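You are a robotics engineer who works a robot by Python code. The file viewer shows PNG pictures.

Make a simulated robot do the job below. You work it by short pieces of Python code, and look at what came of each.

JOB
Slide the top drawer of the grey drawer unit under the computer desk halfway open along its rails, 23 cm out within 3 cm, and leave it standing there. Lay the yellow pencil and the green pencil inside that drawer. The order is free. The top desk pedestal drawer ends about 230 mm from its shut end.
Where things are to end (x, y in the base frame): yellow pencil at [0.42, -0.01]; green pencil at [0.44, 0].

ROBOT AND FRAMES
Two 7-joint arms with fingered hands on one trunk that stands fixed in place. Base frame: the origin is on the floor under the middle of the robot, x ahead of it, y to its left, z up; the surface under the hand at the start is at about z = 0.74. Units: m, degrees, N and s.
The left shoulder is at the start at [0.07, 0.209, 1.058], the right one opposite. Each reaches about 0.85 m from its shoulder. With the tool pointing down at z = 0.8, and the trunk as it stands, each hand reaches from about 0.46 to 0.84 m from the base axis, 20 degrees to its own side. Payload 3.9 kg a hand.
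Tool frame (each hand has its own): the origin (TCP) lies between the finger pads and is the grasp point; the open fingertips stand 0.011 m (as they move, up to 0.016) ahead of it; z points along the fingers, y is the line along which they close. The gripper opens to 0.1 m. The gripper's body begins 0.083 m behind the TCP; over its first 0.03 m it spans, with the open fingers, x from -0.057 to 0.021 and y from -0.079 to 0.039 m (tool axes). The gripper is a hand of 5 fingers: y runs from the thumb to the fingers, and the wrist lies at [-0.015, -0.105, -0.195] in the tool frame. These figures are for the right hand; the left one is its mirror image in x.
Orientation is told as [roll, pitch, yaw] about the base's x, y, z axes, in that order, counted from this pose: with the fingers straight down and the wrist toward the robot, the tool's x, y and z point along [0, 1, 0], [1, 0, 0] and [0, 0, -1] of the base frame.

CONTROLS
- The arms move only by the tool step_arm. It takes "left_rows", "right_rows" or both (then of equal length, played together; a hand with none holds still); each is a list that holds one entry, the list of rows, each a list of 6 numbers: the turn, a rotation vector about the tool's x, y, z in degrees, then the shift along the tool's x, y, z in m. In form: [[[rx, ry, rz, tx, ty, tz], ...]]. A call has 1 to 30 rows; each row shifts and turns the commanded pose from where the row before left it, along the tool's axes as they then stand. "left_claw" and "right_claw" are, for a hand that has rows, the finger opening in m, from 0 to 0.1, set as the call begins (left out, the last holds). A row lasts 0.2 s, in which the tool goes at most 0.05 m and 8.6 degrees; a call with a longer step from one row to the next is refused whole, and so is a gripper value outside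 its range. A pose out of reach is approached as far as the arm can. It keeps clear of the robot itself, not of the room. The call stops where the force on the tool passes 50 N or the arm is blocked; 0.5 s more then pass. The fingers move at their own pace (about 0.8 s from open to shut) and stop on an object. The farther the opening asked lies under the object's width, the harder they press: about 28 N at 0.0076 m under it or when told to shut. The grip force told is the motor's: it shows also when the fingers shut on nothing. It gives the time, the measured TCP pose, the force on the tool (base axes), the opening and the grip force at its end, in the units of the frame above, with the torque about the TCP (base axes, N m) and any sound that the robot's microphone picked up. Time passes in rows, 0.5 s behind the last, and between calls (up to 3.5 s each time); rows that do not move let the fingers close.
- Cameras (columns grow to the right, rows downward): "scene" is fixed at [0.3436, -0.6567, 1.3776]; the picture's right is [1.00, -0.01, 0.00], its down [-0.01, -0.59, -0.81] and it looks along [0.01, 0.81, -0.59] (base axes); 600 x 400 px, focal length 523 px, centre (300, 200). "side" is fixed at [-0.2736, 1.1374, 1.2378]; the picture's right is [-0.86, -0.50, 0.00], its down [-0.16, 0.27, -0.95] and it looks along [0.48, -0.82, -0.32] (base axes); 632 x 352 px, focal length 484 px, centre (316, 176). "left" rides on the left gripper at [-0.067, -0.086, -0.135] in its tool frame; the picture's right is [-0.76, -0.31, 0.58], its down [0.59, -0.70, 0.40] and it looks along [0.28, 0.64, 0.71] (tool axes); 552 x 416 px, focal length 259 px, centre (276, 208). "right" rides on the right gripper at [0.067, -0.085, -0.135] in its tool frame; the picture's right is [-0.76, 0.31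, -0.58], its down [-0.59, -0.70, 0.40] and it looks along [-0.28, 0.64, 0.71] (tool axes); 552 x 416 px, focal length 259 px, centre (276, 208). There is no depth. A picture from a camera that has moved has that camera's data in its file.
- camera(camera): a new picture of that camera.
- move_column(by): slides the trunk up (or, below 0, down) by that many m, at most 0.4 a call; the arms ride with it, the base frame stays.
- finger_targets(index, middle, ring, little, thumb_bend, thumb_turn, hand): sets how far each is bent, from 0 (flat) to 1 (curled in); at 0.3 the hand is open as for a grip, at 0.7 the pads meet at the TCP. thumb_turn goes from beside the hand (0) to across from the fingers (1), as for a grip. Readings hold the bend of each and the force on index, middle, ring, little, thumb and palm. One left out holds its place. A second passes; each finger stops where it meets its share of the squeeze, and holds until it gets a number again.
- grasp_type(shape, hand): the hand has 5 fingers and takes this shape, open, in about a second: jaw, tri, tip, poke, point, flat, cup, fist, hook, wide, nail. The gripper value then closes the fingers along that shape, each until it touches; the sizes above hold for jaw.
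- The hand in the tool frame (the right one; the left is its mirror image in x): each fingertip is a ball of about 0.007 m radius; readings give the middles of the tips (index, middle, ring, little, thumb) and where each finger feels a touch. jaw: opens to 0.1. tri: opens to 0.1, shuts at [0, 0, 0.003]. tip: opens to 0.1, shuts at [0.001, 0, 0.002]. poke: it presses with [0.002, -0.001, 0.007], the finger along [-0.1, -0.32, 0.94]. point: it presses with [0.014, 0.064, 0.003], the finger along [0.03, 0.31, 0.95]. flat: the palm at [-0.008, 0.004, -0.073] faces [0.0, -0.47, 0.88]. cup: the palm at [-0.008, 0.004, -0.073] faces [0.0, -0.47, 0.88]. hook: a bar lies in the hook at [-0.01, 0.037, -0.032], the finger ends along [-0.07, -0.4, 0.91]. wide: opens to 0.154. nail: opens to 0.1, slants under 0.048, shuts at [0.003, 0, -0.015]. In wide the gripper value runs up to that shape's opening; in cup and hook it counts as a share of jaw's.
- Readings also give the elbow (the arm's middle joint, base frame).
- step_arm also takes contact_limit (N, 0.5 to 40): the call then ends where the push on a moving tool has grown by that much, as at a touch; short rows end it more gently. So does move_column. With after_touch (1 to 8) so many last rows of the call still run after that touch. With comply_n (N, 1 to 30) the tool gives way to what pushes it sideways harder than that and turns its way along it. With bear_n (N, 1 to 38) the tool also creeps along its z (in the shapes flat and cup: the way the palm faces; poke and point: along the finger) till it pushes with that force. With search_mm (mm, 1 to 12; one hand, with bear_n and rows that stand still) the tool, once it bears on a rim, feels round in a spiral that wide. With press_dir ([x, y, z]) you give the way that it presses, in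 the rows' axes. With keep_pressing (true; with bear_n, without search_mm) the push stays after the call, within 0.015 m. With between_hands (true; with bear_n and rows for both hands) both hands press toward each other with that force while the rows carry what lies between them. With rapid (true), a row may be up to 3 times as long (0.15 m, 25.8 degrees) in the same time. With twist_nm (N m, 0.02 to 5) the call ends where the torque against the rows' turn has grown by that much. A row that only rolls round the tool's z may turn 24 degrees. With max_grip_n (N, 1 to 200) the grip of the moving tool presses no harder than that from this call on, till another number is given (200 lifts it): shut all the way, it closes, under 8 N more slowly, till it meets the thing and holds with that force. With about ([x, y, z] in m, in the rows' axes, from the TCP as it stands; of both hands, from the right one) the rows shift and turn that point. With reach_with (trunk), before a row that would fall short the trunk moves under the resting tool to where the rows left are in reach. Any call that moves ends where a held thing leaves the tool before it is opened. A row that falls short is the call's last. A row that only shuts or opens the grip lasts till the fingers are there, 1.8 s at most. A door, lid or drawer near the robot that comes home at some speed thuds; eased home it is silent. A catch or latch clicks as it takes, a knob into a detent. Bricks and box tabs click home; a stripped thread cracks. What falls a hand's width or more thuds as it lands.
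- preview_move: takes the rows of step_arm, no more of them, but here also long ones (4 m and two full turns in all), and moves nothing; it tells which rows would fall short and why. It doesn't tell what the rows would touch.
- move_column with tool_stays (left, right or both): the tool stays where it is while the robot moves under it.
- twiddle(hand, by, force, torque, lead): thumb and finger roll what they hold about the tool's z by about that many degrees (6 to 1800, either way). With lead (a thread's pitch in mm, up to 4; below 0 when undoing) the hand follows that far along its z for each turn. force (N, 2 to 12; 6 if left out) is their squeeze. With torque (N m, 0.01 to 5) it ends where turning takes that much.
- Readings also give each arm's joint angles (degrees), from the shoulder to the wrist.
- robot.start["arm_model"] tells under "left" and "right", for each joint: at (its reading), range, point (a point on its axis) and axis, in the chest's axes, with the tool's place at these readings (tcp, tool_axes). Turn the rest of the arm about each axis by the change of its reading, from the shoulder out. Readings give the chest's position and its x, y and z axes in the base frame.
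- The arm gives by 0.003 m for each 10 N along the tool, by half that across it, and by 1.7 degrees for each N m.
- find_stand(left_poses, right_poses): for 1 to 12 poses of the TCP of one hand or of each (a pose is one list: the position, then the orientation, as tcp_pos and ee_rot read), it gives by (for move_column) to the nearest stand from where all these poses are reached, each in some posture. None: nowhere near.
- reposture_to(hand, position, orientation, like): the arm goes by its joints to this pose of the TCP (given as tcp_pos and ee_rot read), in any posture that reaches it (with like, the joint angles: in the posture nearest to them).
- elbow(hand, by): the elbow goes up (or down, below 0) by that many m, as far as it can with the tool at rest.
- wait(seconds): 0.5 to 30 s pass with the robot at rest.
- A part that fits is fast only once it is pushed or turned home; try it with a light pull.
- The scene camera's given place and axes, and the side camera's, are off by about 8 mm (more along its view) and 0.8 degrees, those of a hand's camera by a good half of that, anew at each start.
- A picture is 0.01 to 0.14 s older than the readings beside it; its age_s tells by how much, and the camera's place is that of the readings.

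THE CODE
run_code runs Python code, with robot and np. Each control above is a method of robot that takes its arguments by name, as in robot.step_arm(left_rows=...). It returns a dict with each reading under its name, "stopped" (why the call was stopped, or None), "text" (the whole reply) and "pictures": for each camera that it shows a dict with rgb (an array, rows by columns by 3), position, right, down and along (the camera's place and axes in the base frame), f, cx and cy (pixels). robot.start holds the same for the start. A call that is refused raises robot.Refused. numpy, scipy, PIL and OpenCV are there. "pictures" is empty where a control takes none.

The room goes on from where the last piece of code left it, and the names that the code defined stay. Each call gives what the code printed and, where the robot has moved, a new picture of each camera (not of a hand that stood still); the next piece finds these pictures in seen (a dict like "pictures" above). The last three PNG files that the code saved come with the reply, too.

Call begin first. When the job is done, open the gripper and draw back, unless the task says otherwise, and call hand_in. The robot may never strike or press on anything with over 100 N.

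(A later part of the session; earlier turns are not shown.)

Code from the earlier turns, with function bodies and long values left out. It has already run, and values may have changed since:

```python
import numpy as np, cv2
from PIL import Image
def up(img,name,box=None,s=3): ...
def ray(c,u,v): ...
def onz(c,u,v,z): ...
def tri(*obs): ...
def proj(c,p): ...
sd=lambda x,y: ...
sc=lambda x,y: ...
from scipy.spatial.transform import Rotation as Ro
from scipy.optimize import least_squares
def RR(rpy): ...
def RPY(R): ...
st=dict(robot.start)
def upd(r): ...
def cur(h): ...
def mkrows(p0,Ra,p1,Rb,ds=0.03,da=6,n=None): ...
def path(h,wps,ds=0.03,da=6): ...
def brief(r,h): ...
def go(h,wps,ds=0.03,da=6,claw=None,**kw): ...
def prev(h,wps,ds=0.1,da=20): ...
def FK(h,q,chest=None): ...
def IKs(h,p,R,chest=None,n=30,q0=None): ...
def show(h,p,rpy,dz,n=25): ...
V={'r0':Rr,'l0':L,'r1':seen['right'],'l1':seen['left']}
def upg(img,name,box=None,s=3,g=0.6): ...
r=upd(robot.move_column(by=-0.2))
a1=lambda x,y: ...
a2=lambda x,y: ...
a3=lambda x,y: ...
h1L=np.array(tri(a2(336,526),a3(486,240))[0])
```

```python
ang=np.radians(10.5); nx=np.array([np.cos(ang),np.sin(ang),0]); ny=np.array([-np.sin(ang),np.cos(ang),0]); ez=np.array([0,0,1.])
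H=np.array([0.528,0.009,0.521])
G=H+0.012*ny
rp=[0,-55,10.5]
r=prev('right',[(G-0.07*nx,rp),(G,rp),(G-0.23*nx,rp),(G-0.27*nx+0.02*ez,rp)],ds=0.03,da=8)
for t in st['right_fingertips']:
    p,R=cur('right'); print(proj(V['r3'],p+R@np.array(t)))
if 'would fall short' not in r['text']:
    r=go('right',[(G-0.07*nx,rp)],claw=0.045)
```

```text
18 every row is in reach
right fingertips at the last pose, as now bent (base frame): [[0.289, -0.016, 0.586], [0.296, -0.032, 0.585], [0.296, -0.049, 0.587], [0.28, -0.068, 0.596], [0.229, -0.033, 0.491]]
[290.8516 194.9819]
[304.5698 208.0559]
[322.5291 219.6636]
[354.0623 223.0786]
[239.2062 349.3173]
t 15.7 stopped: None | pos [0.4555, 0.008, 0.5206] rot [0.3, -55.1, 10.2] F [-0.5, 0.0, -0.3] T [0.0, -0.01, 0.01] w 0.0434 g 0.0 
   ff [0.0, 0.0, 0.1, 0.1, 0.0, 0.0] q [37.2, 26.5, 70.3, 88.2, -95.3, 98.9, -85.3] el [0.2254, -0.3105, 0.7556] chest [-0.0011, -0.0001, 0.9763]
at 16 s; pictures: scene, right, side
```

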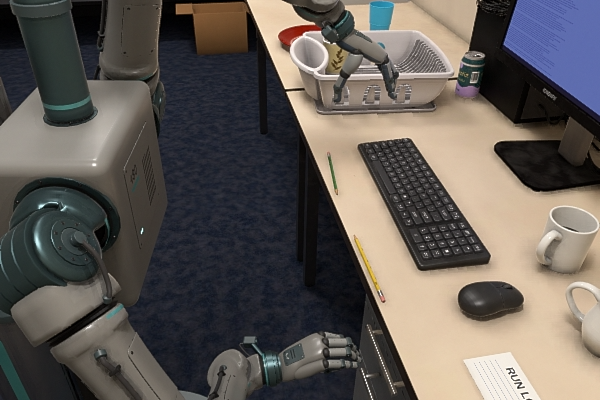

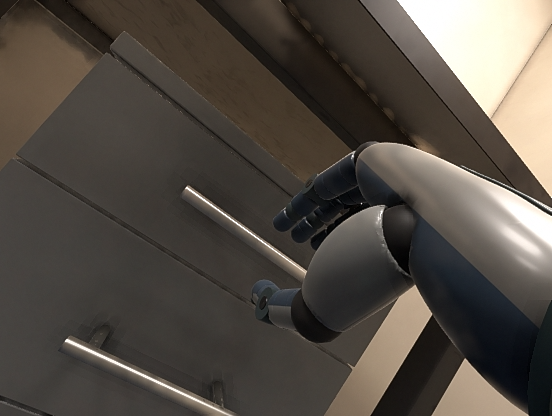

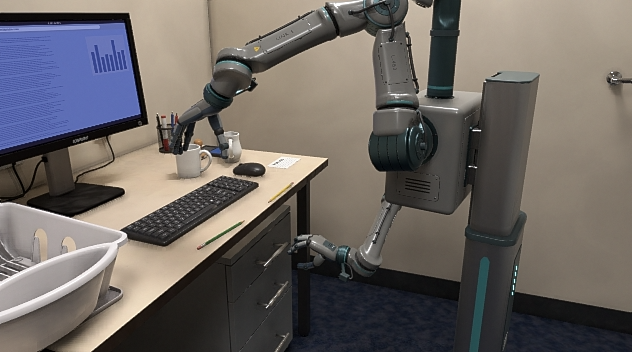

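```python
V['r4']=seen['right']
upg(V['r4']['rgb'],'a.png',None,2)
im=(255*(V['r4']['rgb']/255.)**0.5).astype(np.uint8)[180:340,220:380]
im=cv2.resize(im,None,fx=6,fy=6,interpolation=cv2.INTER_CUBIC)
p,R=cur('right')
for t in st['right_fingertips']:
    P3=p+R@np.array(t);u=proj(V['r4'],P3);d=np.linalg.norm(P3-V['r4']['position'])
    cv2.circle(im,(int((u[0]-220)*6),int((u[1]-180)*6)),int(6*259*.007/d),(255,0,0),1)
Image.fromarray(im).save('b.png')
print(st['right_fingertips'])
print(proj(V['r4'],h1L),proj(V['r4'],[0.5193,0.0932,0.3673]))
```

```text
[[0.0055, 0.0268, 0.0043], [-0.0116, 0.0279, 0.0029], [-0.0272, 0.0298, 0.0005], [-0.0429, 0.0304, -0.0132], [-0.0003, -0.0277, 0.0018]]
[183.9704 190.9496] [ 63.707  343.4971]
at 16 s; pictures: a.png, b.png
```

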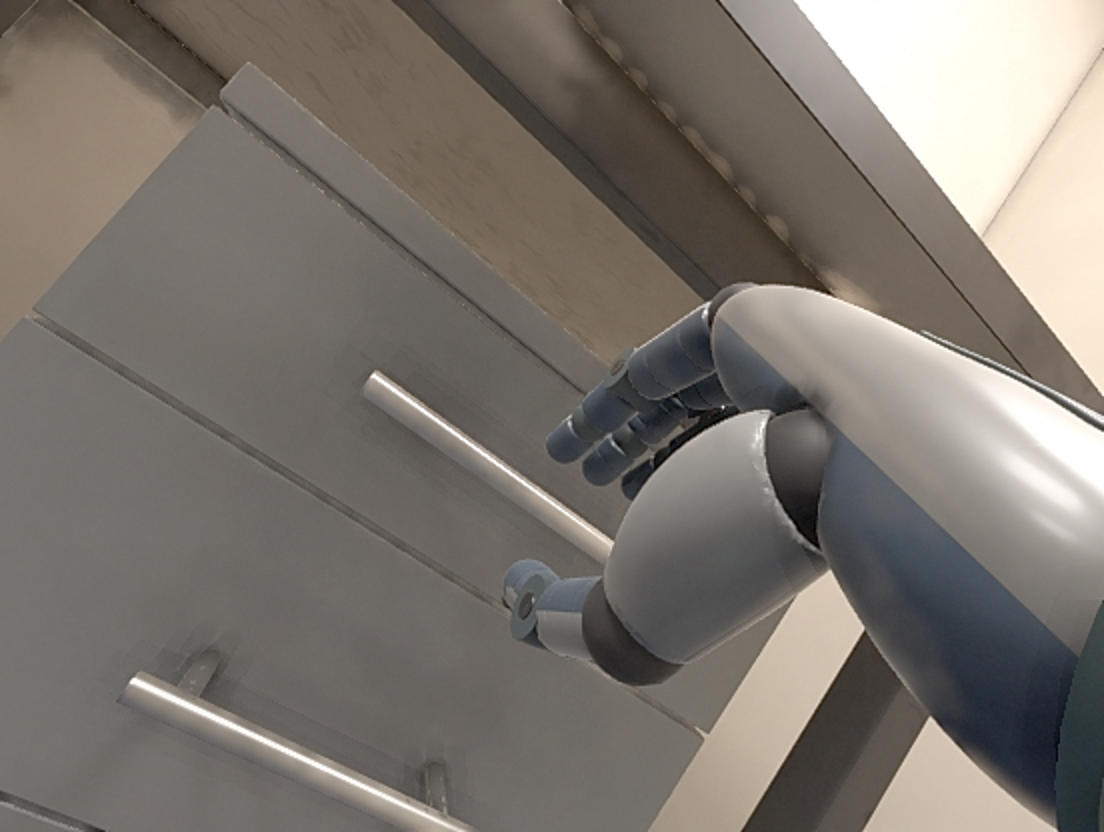

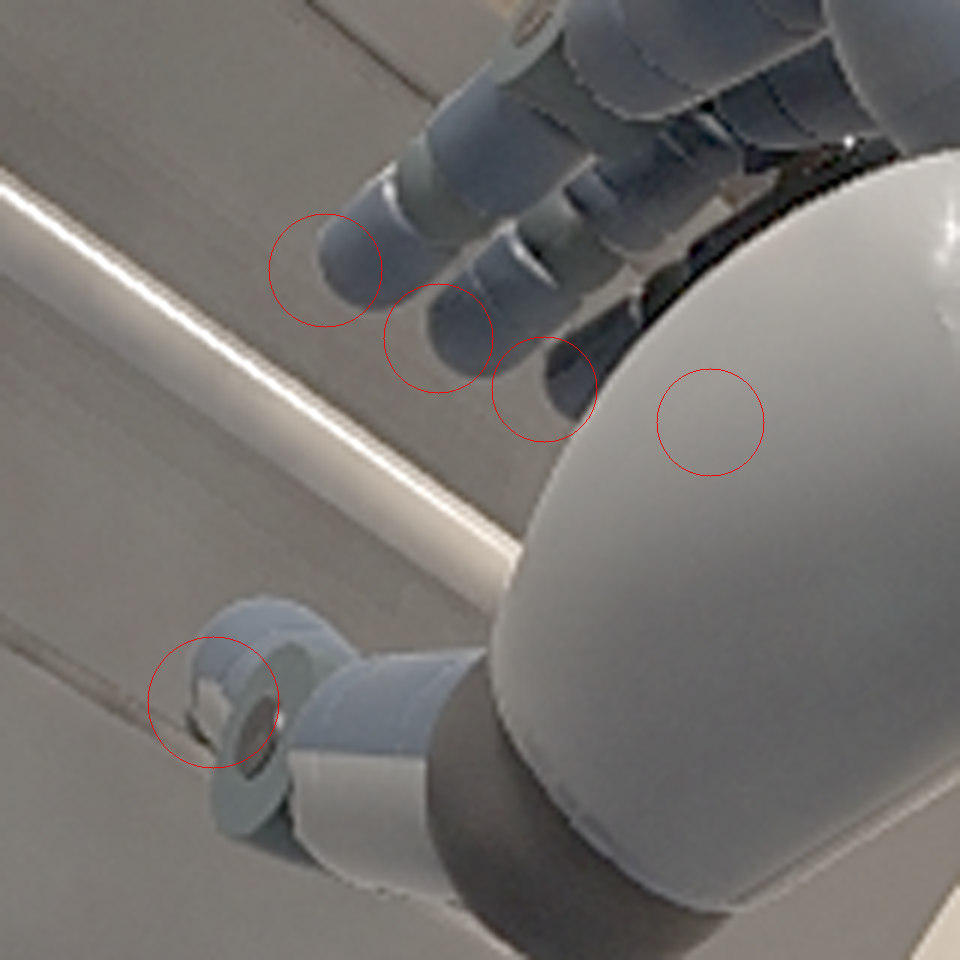

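```python
def corr(c,x):
    M=np.array([c['right'],c['down'],c['along']]).T
    U,_,Wt=np.linalg.svd(M);M=U@Wt
    M2=M@Ro.from_rotvec(np.radians(x[:3])).as_matrix()
    d=dict(c);d.update(position=np.array(c['position'])+M@np.array(x[3:6])/1000,right=M2[:,0],down=M2[:,1],along=M2[:,2]);return d
a4=lambda x,y:(V['r4'],x/2,y/2)
p,R=cur('right');ft=np.array(st['right_fingertips'])
KN={'right':[(V['r4'],220+u/6,180+v/6,p+R@ft[i]) for i,(u,v) in {0:(372,255),1:(483,322),2:(598,372),4:(262,667)}.items()]}
FE={'right':dict(
 h1L=[a2(336,526),a3(486,240),a4(370,383)],
 h2L=[a1(358,567),a2(181,723),a3(362,402),a4(127,688)],
 h2R=[a1(718,760),a2(502,906),a3(543,528)],
 h3L=[a1(352,662),a2(31,916),a3(246,546)],
 f1bl=[a2(47,376),a3(290,161),a4(33,313)],
 f1tl=[a2(159,157),a4(213,104)],
 f3bl=[(V['r2'],34,299),a3(113,508),a1(203,528)],
 ytip=[a1(27,145),(V['r2'],222,81)],
 yer=[a1(840,630),(V['r0'],33,286)],
 corner=[(V['r1'],348,394),(V['r0'],286,411)])}
CX={}
def BA(h):
    fe=FE[h];names=list(fe);x0=np.r_[np.zeros(6),np.concatenate([tri(*fe[n])[0] for n in names])]
    def f(x):
        r=list(x[:3]/0.4)+list(x[3:6]/3.5)
        for c,u,v,P3 in KN[h]: r+=list((proj(corr(c,x),P3)-[u,v])/1.2)
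        for i,n in enumerate(names):
            for c,u,v in fe[n]: r+=list((proj(corr(c,x),x[6+3*i:9+3*i])-[u,v])/1.0)
        return np.array(r)
    s=least_squares(f,x0,x_scale='jac');CX[h]=s.x[:6]
    cov=np.linalg.inv(s.jac.T@s.jac);sg=np.sqrt(np.diag(cov))
    print('corr',s.x[:6].round(2),'+-',sg[:6].round(2),'rms',np.sqrt(np.mean(s.fun**2)).round(2))
    out={n:s.x[6+3*i:9+3*i] for i,n in enumerate(names)}
    for i,n in enumerate(names): print(n,out[n].round(4),sg[6+3*i:9+3*i].round(4))
    return out
B=BA('right')
```

```text
corr [ 0.04 -0.06 -0.44 -5.55  2.67 -0.44] +- [0.25 0.19 0.18 0.72 0.97 1.5 ] rms 0.5
h1L [0.5103 0.093  0.5152] [0.0027 0.0011 0.0009]
h2L [0.5126 0.0933 0.3657] [0.0035 0.0012 0.0019]
h2R [ 0.5447 -0.0723  0.3654] [0.0037 0.0017 0.003 ]
h3L [0.5143 0.0947 0.1534] [0.0051 0.0021 0.006 ]
f1bl [0.5274 0.2198 0.457 ] [0.0031 0.0024 0.0014]
f1tl [0.5278 0.2221 0.5725] [0.0022 0.0019 0.0013]
f3bl [0.5334 0.2243 0.0351] [0.006  0.0035 0.0081]
ytip [0.4682 0.1225 0.7407] [0.0017 0.0011 0.0013]
yer [ 0.5007 -0.0495  0.7394] [0.0016 0.0011 0.0038]
corner [ 0.5418 -0.3459  0.744 ] [0.0025 0.0057 0.0068]
at 16 s; pictures: none, as the robot has not moved
```

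```python
H=np.array([0.526,0.010,0.515]); G=H+0.006*ny+0.003*RR(rp)[:,2]
r=go('right',[(G-0.03*nx-0.003*ez,rp)],claw=0.05)
r=go('right',[(G,rp)],ds=0.006,contact_limit=5)
c=corr(r['pictures']['right'],CX['right']) if 'right' in r['pictures'] else None
print(r['pictures'].keys()); print(r['text'])
```

```text
t 16.6 stopped: None | pos [0.4979, 0.0129, 0.5102] rot [0.4, -55.1, 10.3] F [0.0, 0.1, 0.6] T [-0.04, 0.02, -0.03] w 0.0509 g 0.1 
   ff [0.0, 0.0, 0.0, 0.1, 0.0, 0.0] q [39.1, 22.6, 71.5, 79.7, -90.6, 93.0, -78.9] el [0.2369, -0.2924, 0.7564] chest [-0.0011, -0.0002, 0.9767]
t 18.2 stopped: None | pos [0.5256, 0.0163, 0.5129] rot [-0.5, -54.8, 11.0] F [-0.1, -0.5, 0.1] T [0.05, -0.04, -0.01] w 0.0509 g 0.0 
   ff [0.1, 0.0, 0.1, 0.0, 0.1, 0.1] q [41.7, 20.6, 71.7, 76.1, -86.9, 89.4, -76.6] el [0.2504, -0.2853, 0.7647] chest [-0.001, -0.0001, 0.9767]
dict_keys([])
time: 18.2
left_tcp_pos: [0.5006, 0.3293, 0.9362]
left_ee_rot: [0.1, 0.1, 7.8]
left_ft_force: [0.5, -0.3, -0.1]
left_ft_torque: [-0.02, -0.01, -0.01]
left_gripper_width: 0.0999
left_grasp_force: 0.2
left_shape: jaw
left_bend: [0.3, 0.3, 0.3, 0.3, 0.3, 0.98]
left_finger forces: [0.1, 0.1, 0.0, 0.0, 0.0, 0.0]
left_fingertips: [[-0.0063, 0.0547, 0.0001], [0.0113, 0.0573, 0.0038], [0.0282, 0.058, -0.0002], [0.0433, 0.0535, -0.021], [0.0003, -0.0581, 0.0039]]
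left_joint angles: [169.5, -18.3, -31.8, 117.3, 67.0, -43.4, -42.8]
left_elbow: [0.1457, 0.1337, 1.2469]
right_tcp_pos: [0.5256, 0.0163, 0.5129]
right_ee_rot: [-0.5, -54.8, 11.0]
right_ft_force: [-0.1, -0.5, 0.1]
right_ft_torque: [0.05, -0.04, -0.01]
right_gripper_width: 0.0509
right_grasp_force: 0.0
right_shape: jaw
right_bend: [0.5, 0.5, 0.5, 0.53, 0.49, 1.0]
right_finger forces: [0.1, 0.0, 0.1, 0.0, 0.1, 0.1]
right_fingertips: [[0.0054, 0.0319, 0.0037], [-0.0104, 0.0318, 0.002], [-0.027, 0.032, 0.0007], [-0.042, 0.0325, -0.0129], [0.0006, -0.033, 0.0019]]
right_joint angles: [41.7, 20.6, 71.7, 76.1, -86.9, 89.4, -76.6]
right_elbow: [0.2504, -0.2853, 0.7647]
right joints allow a turn about the tool's z of: [290.0, -160.0]
trunk travel left (down, up): [-0.62, 0.22]
chest position: [-0.001, -0.0001, 0.9767]
chest axes: [[1.0, 0.0, 0.0], [0.0, 1.0, 0.0], [0.0, 0.0, 1.0]]
at 18 s; pictures: scene, right, side
```

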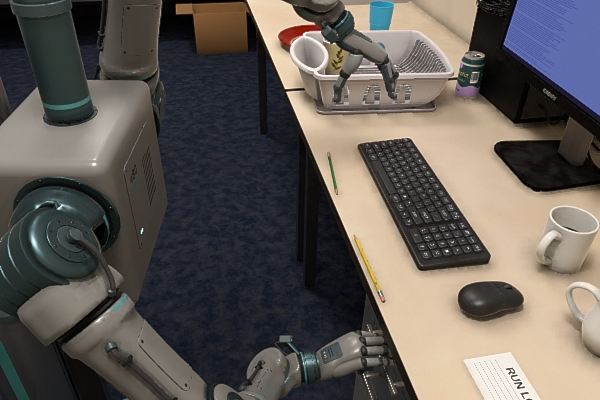

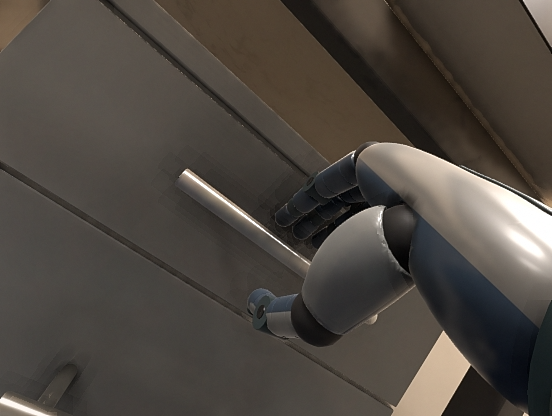

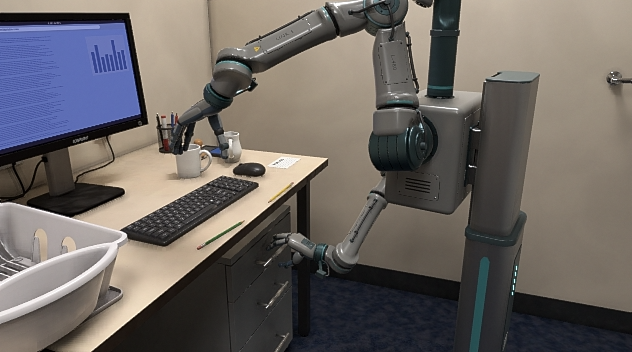

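```python
V['r5']=seen['right']
FE['right']['h1L'].append((V['r5'],182,178))
B=BA('right')
p,R=cur('right')
Hm=B['h1L']-0.078*ny
print('bar in tool',R.T@(Hm-p))
Z=[0,0,0,0,0,0]
r=upd(robot.step_arm(right_rows=[[Z]*6],right_claw=0.0,max_grip_n=30)); brief(r,'right'); print(r['right_fingertips'], r['right_bend'])
print([ (k,v) for k,v in r.items() if k.startswith('right') and 'touch' in k])
```

```text
corr [-0.04 -0.23 -0.5  -5.02  2.41 -0.25] +- [0.24 0.18 0.18 0.69 0.94 1.49] rms 0.59
h1L [0.5112 0.094  0.5137] [0.0026 0.001  0.0007]
h2L [0.5105 0.093  0.3666] [0.0034 0.0012 0.0019]
h2R [ 0.5429 -0.0718  0.3659] [0.0036 0.0016 0.003 ]
h3L [0.5114 0.0946 0.1555] [0.0049 0.0021 0.006 ]
f1bl [0.5264 0.2194 0.4568] [0.0031 0.0023 0.0014]
f1tl [0.5273 0.222  0.572 ] [0.0022 0.0019 0.0013]
f3bl [0.5298 0.2235 0.0378] [0.0058 0.0034 0.008 ]
ytip [0.4675 0.1224 0.7405] [0.0017 0.0011 0.0013]
yer [ 0.5001 -0.0495  0.7395] [0.0016 0.0011 0.0038]
corner [ 0.5417 -0.346   0.7436] [0.0025 0.0057 0.0068]
bar in tool [ 0.001   0.0007 -0.0005]
t 21.8 stopped: None | pos [0.5278, 0.0163, 0.5111] rot [-1.0, -54.8, 11.5] F [1.6, 1.0, 0.0] T [-0.12, -0.04, 0.11] w 0.0083 g 28.1 
   ff [10.0, 6.2, 4.1, 0.1, 23.1, 0.1] q [41.7, 20.5, 71.6, 75.7, -86.8, 89.1, -76.4] el [0.25, -0.2835, 0.7649] chest [0.0002, 0.0005, 0.9787]
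[[0.0052, 0.0131, 0.004], [-0.0101, 0.0117, 0.0023], [-0.0271, 0.0126, 0.0013], [-0.0429, 0.0113, -0.0108], [0.0017, -0.0066, 0.0021]] [0.67, 0.66, 0.65, 0.67, 0.7, 1.0]
[('right_touch', [[0.0056, 0.0082, -0.0009], [-0.0107, 0.0089, -0.001], [-0.0268, 0.0089, -0.0008], None, [0.0017, -0.001, -0.0005]])]
at 22 s; pictures: scene, right, side
```

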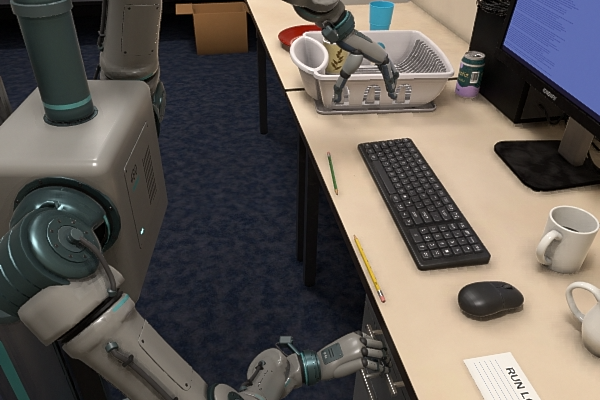

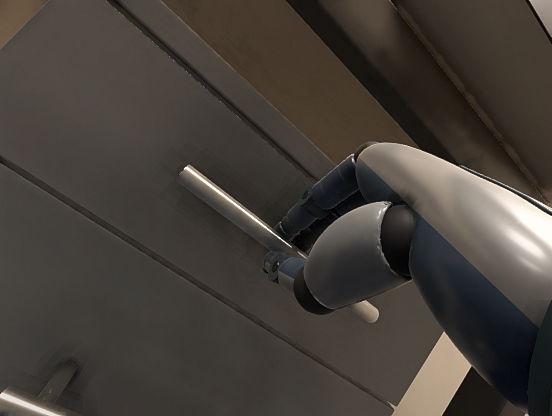

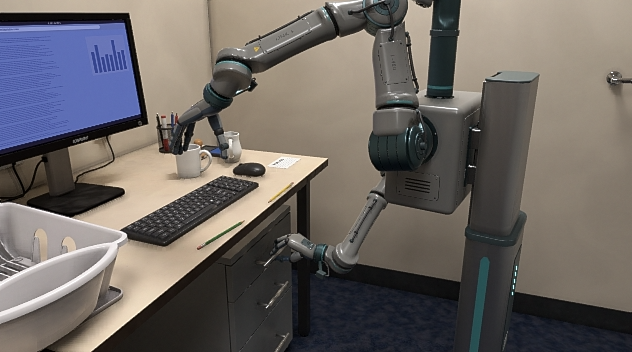

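```python
pG,RG=cur('right'); V['r6']=seen['right']
def shift(h,d,n,R=None,tail=0,**kw):
    if R is None: R=cur(h)[1]
    rows=[[0,0,0]+[float(x) for x in R.T@np.array(d)/n]]*n+[Z]*tail
    r=upd(robot.step_arm(**{h+'_rows':[rows]},**kw)); brief(r,h); 
    for k in r:
        if 'sound' in k: print(k,r[k])
    return r
r=shift('right',-0.04*nx,10,R=RR(rp),contact_limit=25)
print(r['right_touch'], (cur('right')[0]-pG)@nx)
```

```text
t 24.2 stopped: None | pos [0.4883, 0.01, 0.513] rot [-0.9, -54.7, 11.6] F [3.0, 4.6, 0.5] T [-0.11, 0.0, 0.13] w 0.0077 g 28.4 
   ff [9.8, 6.0, 4.6, 0.0, 22.7, 0.0] q [38.9, 24.1, 71.2, 82.1, -91.3, 93.6, -80.5] el [0.234, -0.3016, 0.7599] chest [0.0001, 0.0007, 0.9788]
[[0.006, 0.009, -0.0009], [-0.0106, 0.0074, -0.0001], [-0.0276, 0.0089, -0.0006], None, [0.0004, -0.0021, 0.0]] -0.039986652659376766
at 24 s; pictures: scene, right, side
```

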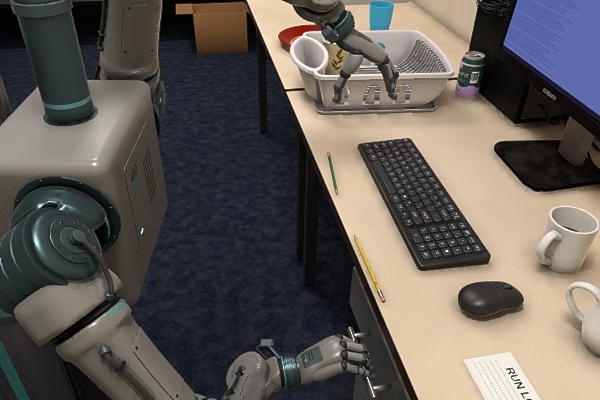

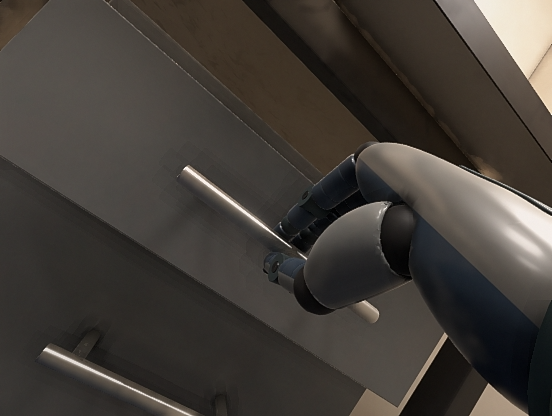

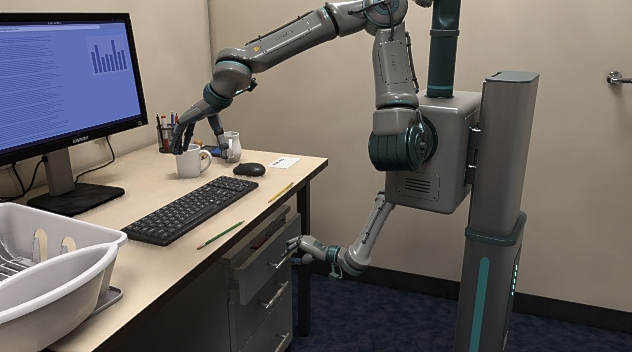

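```python
r=shift('right',-0.09*nx,15,comply_n=4)
d=cur('right')[0]-pG;print(r['right_touch'], d@nx,d@ny,d[2])
```

```text
t 27.6 stopped: None | pos [0.4001, -0.0073, 0.5111] rot [-1.2, -54.7, 11.6] F [1.7, 3.4, -0.3] T [-0.09, 0.0, 0.06] w 0.0078 g 27.6 
   ff [10.9, 5.9, 3.6, 0.2, 23.1, 0.0] q [32.7, 29.2, 67.7, 92.0, -102.8, 105.8, -90.0] el [0.2028, -0.3239, 0.75] chest [-0.0001, 0.0005, 0.9789]
[[0.0064, 0.0087, -0.0024], [-0.0108, 0.0083, -0.001], [-0.0278, 0.0087, -0.0015], None, [0.0004, -0.0009, -0.0007]] -0.12986241009753172 6.666078683790848e-05 0.0
at 28 s; pictures: scene, right, side
```

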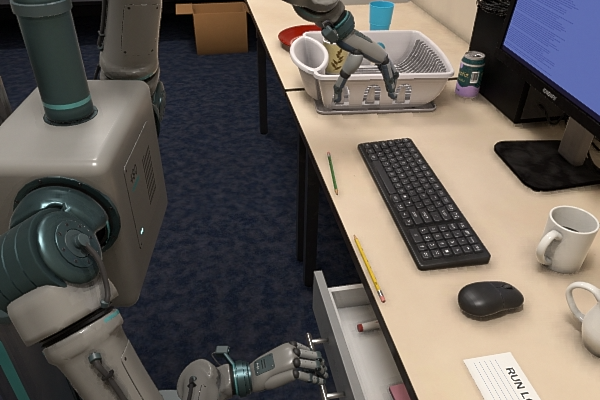

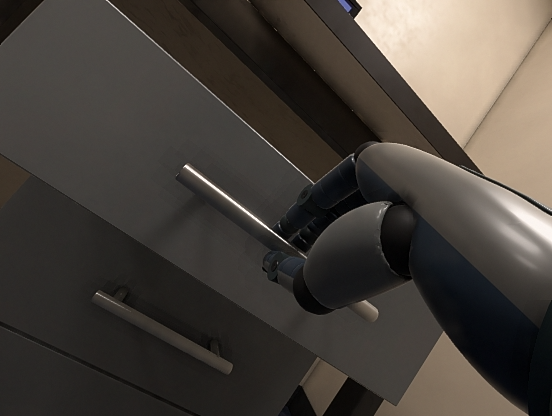

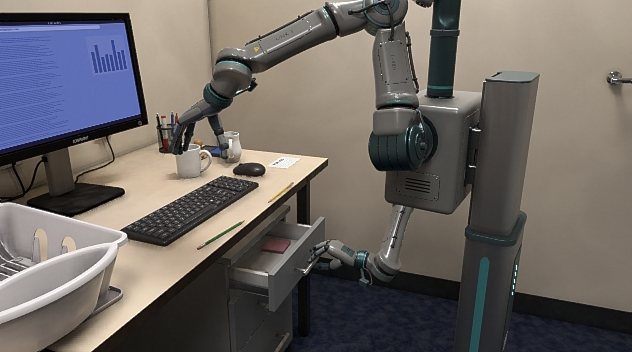

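```python
p,R=cur('right')
r=prev('right',[(p-0.102*nx,R),(p-0.14*nx,R)],ds=0.02)
if 'would fall short' not in r['text']:
    r=shift('right',-0.101*nx,20,comply_n=4)
    d=cur('right')[0]-pG;print(r['right_touch'], d@nx,d@ny,d[2])
```

```text
8 every row is in reach
right fingertips at the last pose, as now bent (base frame): [[0.27, -0.024, 0.521], [0.273, -0.042, 0.521], [0.274, -0.058, 0.524], [0.267, -0.075, 0.529], [0.26, -0.032, 0.507]]
t 32.1 stopped: None | pos [0.3002, -0.0241, 0.5106] rot [-0.7, -54.7, 11.0] F [2.4, 3.6, 0.1] T [-0.15, -0.01, 0.07] w 0.0078 g 28.2 
   ff [10.1, 5.7, 3.6, 0.4, 22.4, 0.0] q [22.6, 33.0, 65.3, 97.2, -118.8, 117.7, -99.0] el [0.1577, -0.344, 0.736] chest [-0.0002, 0.0006, 0.9789]
[[0.007, 0.0086, -0.0015], [-0.0109, 0.0092, -0.0012], [-0.0261, 0.0095, -0.0016], [-0.0425, 0.0077, -0.008], [0.0018, -0.0015, -0.001]] -0.23115113219143885 0.0017533073364290066 -0.0004999999999999449
at 32 s; pictures: scene, right, side
```

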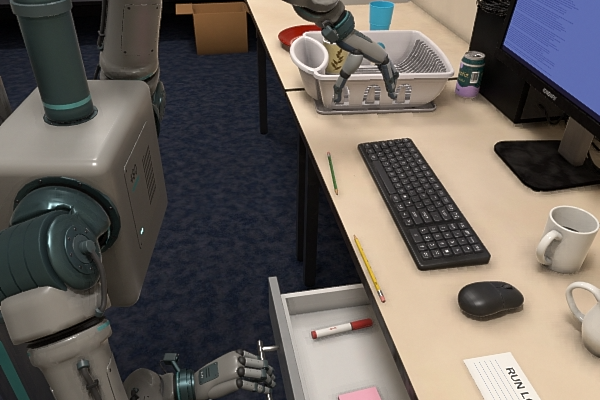

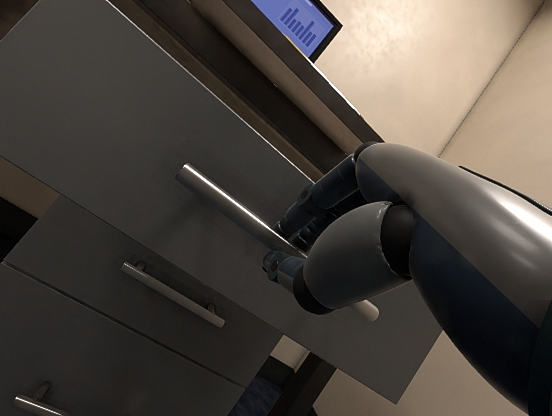

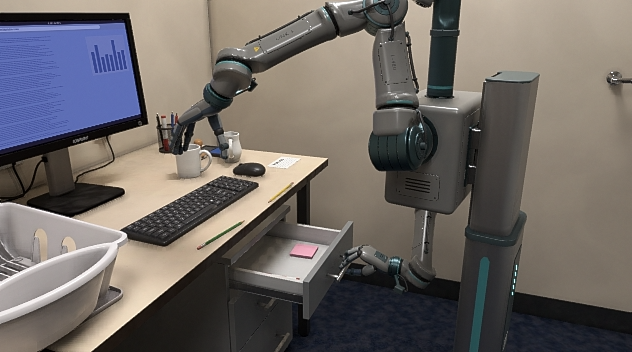

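```python
V['r7']=seen['right']
r=upd(robot.step_arm(right_rows=[[Z]*4],right_claw=0.045)); brief(r,'right')
r=shift('right',-0.04*nx,5,contact_limit=8)
V['r8']=robot.camera(camera='right')['pictures']['right']
if not r['stopped']:
    r=upd(robot.move_column(by=0.2)); brief(r,'right')
```

```text
t 34.6 stopped: None | pos [0.301, -0.0244, 0.5109] rot [-1.1, -54.7, 11.3] F [-0.5, 0.2, 0.3] T [-0.03, 0.0, 0.03] w 0.0445 g 0.0 
   ff [0.0, 0.0, 0.1, 0.1, 0.1, 0.0] q [22.7, 32.9, 65.2, 97.0, -118.6, 117.5, -99.0] el [0.1594, -0.3421, 0.7395] chest [-0.0002, 0.0005, 0.9771]
t 36.6 stopped: None | pos [0.262, -0.0338, 0.5125] rot [-0.3, -54.8, 10.2] F [-0.5, -0.2, -0.7] T [0.01, -0.03, -0.02] w 0.0448 g 0.0 
   ff [0.0, 0.0, 0.1, 0.1, 0.0, 0.0] q [17.7, 34.2, 65.1, 97.8, -125.9, 122.0, -102.2] el [0.1387, -0.346, 0.7359] chest [-0.0003, 0.0004, 0.9771]
t 39.6 stopped: None | pos [0.2614, -0.0316, 0.7118] rot [-0.2, -54.7, 10.1] F [-0.1, -0.1, 0.6] T [-0.01, 0.03, 0.0] w 0.0448 g 0.1 
   ff [0.0, 0.1, 0.0, 0.0, 0.0, 0.1] q [17.7, 34.4, 65.3, 98.3, -125.8, 121.8, -102.3] el [0.134, -0.3508, 0.9329] chest [0.0006, -0.0002, 1.1761]
at 40 s; pictures: scene, right, left, side
```

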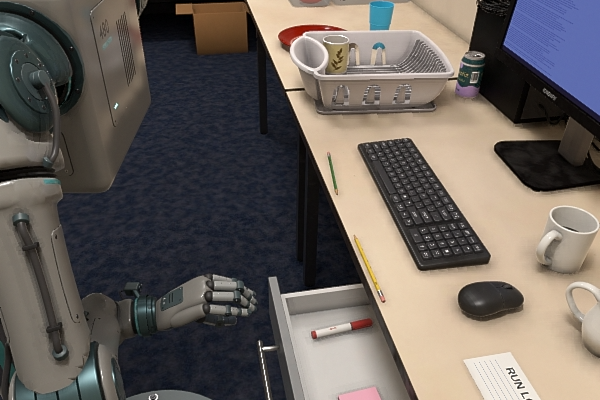

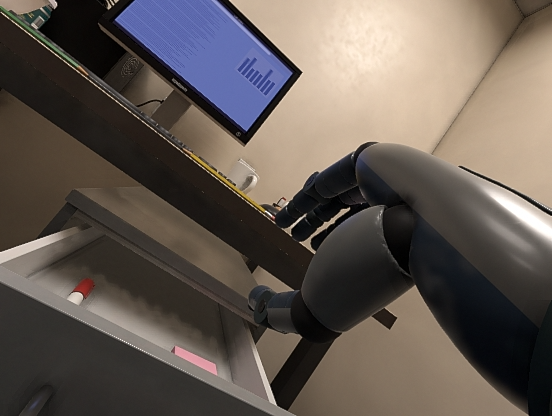

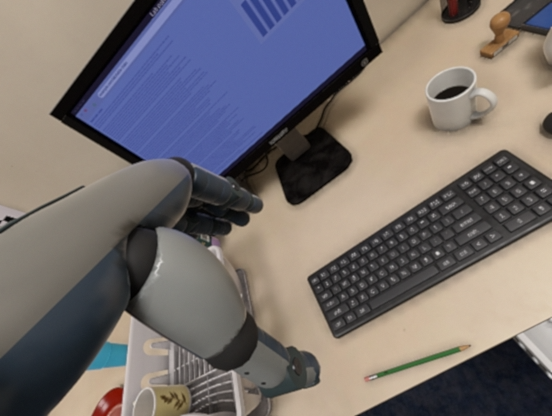

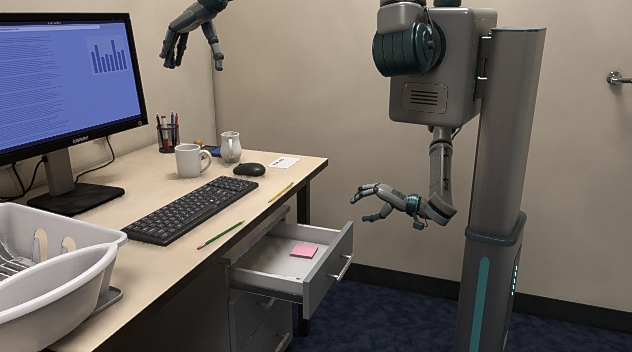

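```python
V['r9']=seen['right'];V['s1']=seen['scene'];V['d1']=seen['side']
w=[([0.35,-0.03,0.72],[0,-20,10.5]),([0.37,-0.04,0.70],[0,10,10.5])]
r=prev('right',w,ds=0.03,da=7)
if 'would fall short' not in r['text']:
    r=go('right',w)
    r=upd(robot.grasp_type(shape='nail',hand='right'))
    r=upd(robot.step_arm(right_rows=[[Z]*4],right_claw=0.018)); brief(r,'right');print(r['right_fingertips'])
    V['r10']=robot.camera(camera='right')['pictures']['right']
    upg(V['r10']['rgb'],'a.png',None,2,0.8)
```

```text
10 every row is in reach
right fingertips at the last pose, as now bent (base frame): [[0.398, -0.029, 0.692], [0.401, -0.046, 0.692], [0.405, -0.063, 0.696], [0.412, -0.076, 0.707], [0.341, -0.046, 0.703]]
t 42.2 stopped: None | pos [0.371, -0.0421, 0.7014] rot [-0.5, 9.9, 10.5] F [0.3, 0.0, -0.1] T [-0.01, 0.02, 0.02] w 0.0448 g 0.1 
   ff [0.0, 0.0, 0.0, 0.1, 0.0, 0.0] q [53.4, 41.9, 77.7, 116.6, -4.0, 79.9, -118.7] el [0.254, -0.381, 1.0348] chest [0.001, -0.0012, 1.1786]
t 45.6 stopped: None | pos [0.3711, -0.0418, 0.7013] rot [-0.5, 9.8, 10.5] F [0.6, 0.4, 0.5] T [0.0, -0.03, 0.01] w 0.0176 g 0.1 
   ff [0.0, 0.1, 0.0, 0.0, 0.1, 0.1] q [53.3, 41.8, 77.7, 116.6, -4.2, 79.9, -118.6] el [0.2513, -0.3795, 1.0342] chest [0.0008, -0.0013, 1.1786]
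[[0.0032, 0.0161, -0.0137], [-0.0089, -0.0115, -0.0318], [-0.0224, -0.0173, -0.04], [-0.0327, -0.0161, -0.049], [0.0021, -0.0165, -0.0149]]
at 46 s; pictures: scene, right, side, a.png
```

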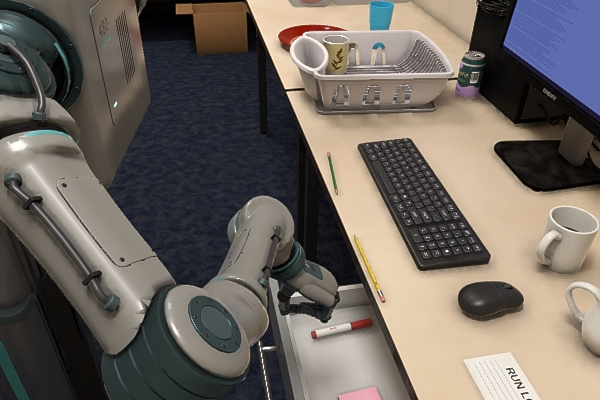

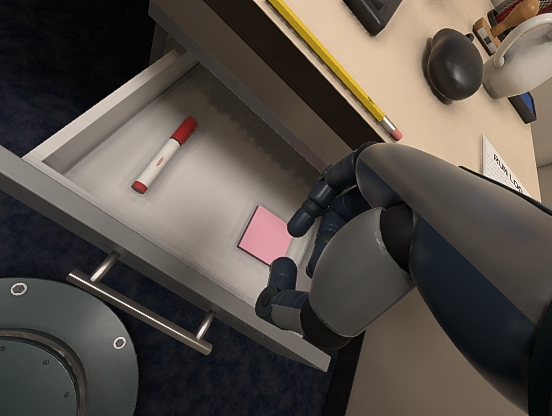

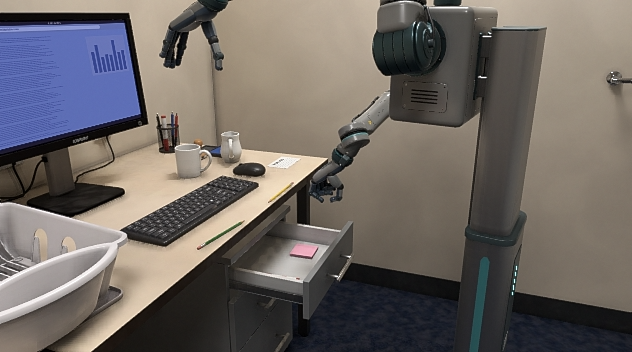

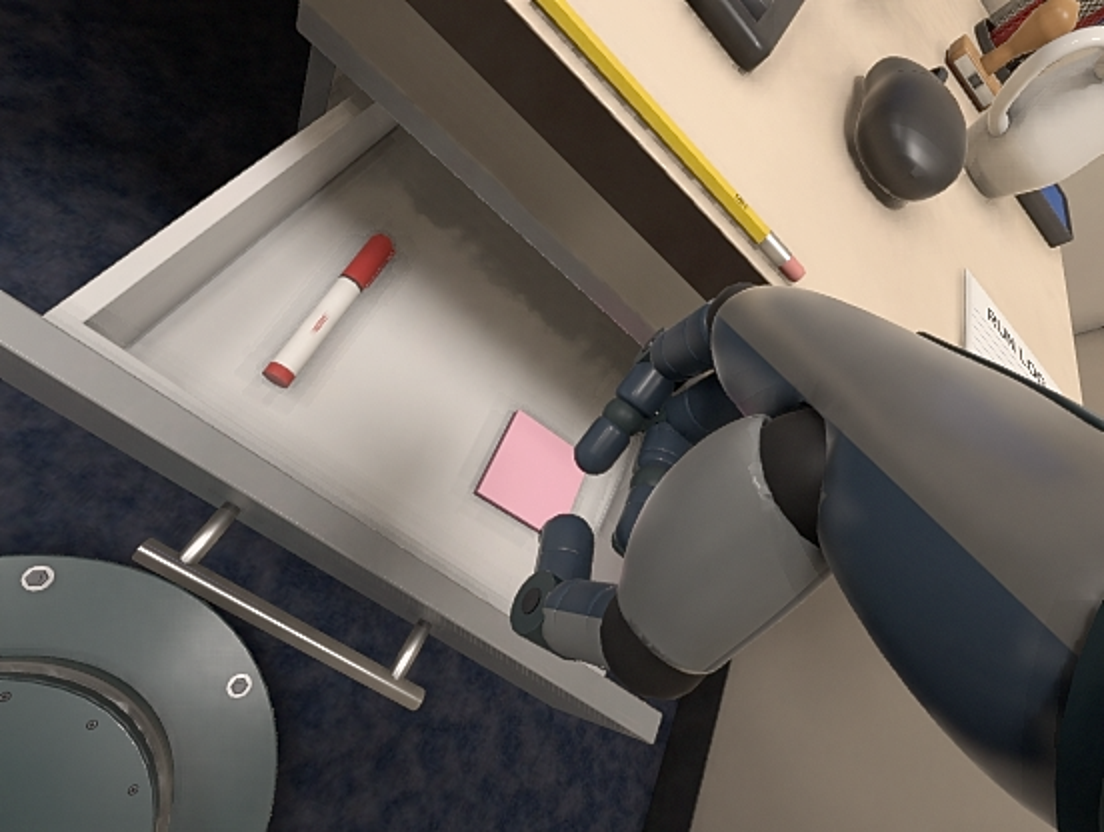

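```python
p,R=cur('right');ft=np.array(st['right_fingertips'])
KN['right']+=[(V['r10'],593/2,456/2,p+R@ft[0]),(V['r10'],566/2,538/2,p+R@ft[4])]
w=[([0.39,0.05,0.79],[0,5,10.5])]
r=go('right',w)
V['r11']=robot.camera(camera='right')['pictures']['right']
upg(V['r11']['rgb'],'a.png',None,2,0.8)
```

```text
t 47.1 stopped: None | pos [0.3904, 0.0506, 0.7917] rot [0.3, 5.1, 10.6] F [-0.1, 0.6, -0.8] T [-0.02, -0.01, -0.01] w 0.0176 g 0.0 
   ff [0.1, 0.0, 0.1, 0.1, 0.1, 0.0] q [62.0, 27.4, 81.6, 117.8, -3.8, 97.2, -121.6] el [0.3043, -0.3148, 1.0473] chest [0.0009, -0.0012, 1.1785]
at 47 s; pictures: scene, right, side, a.png
```

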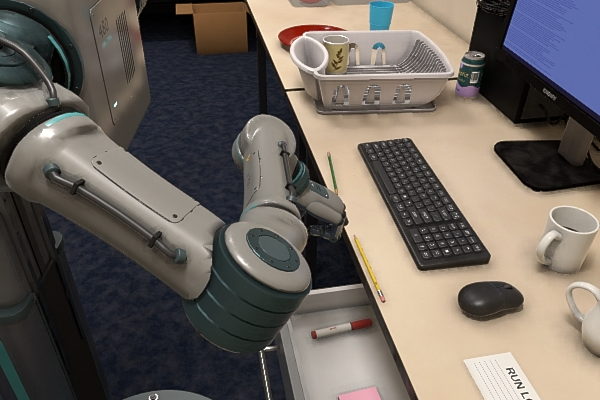

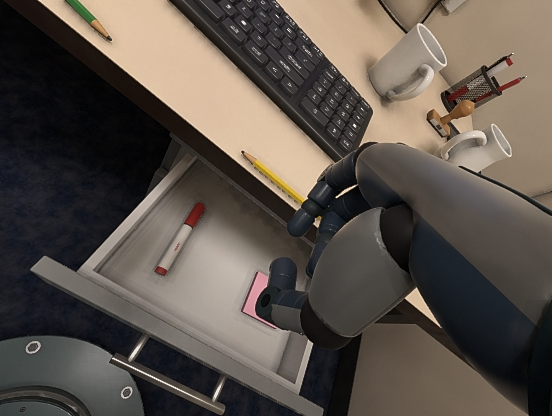

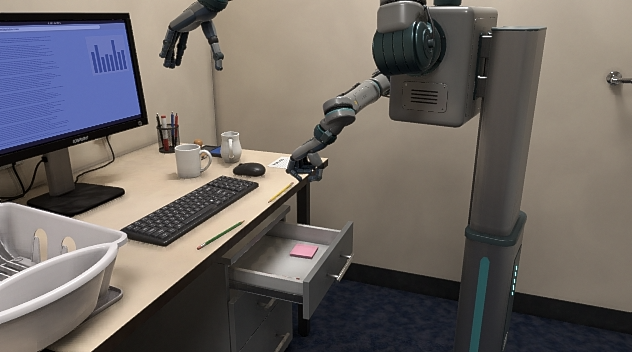

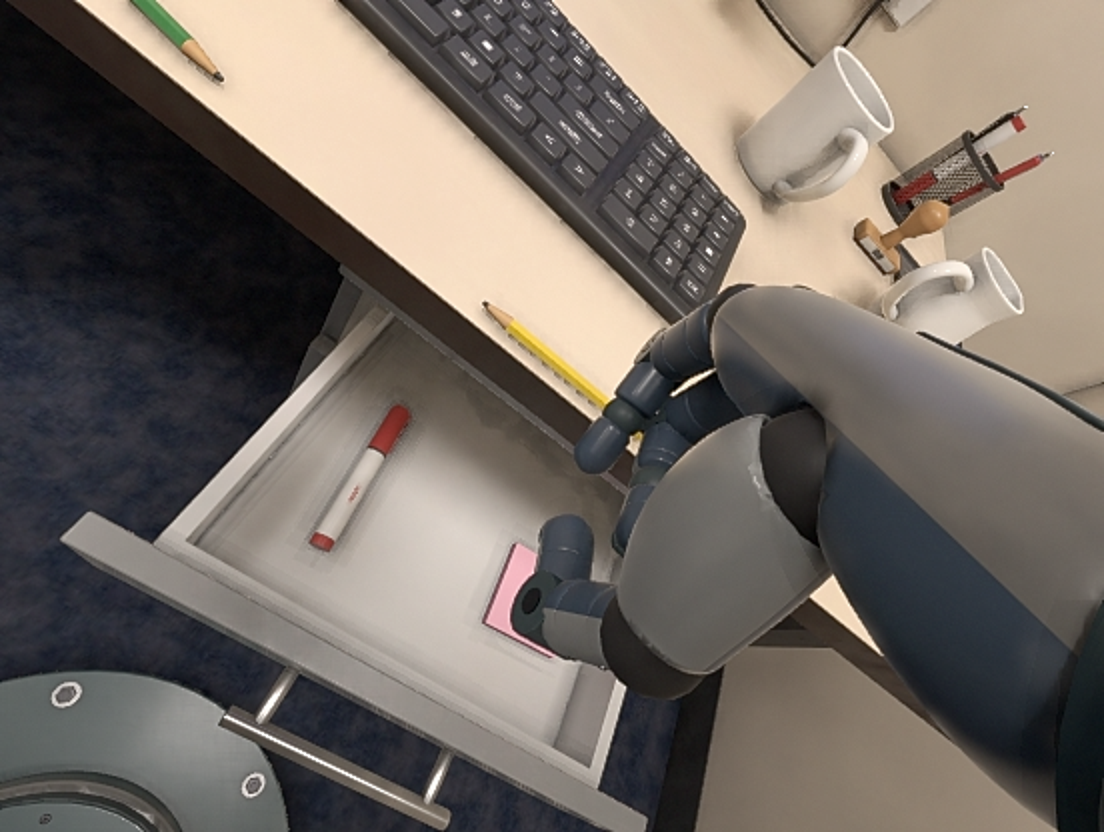

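```python
up(V['s1']['rgb'],'a.png',(240,220,420,400),6)
up(V['d1']['rgb'],'b.png',(190,170,370,330),6)
up(V['l2']['rgb'],'c.png',(200,160,480,416),4)
```

```text
at 47 s; pictures: a.png, b.png, c.png
```

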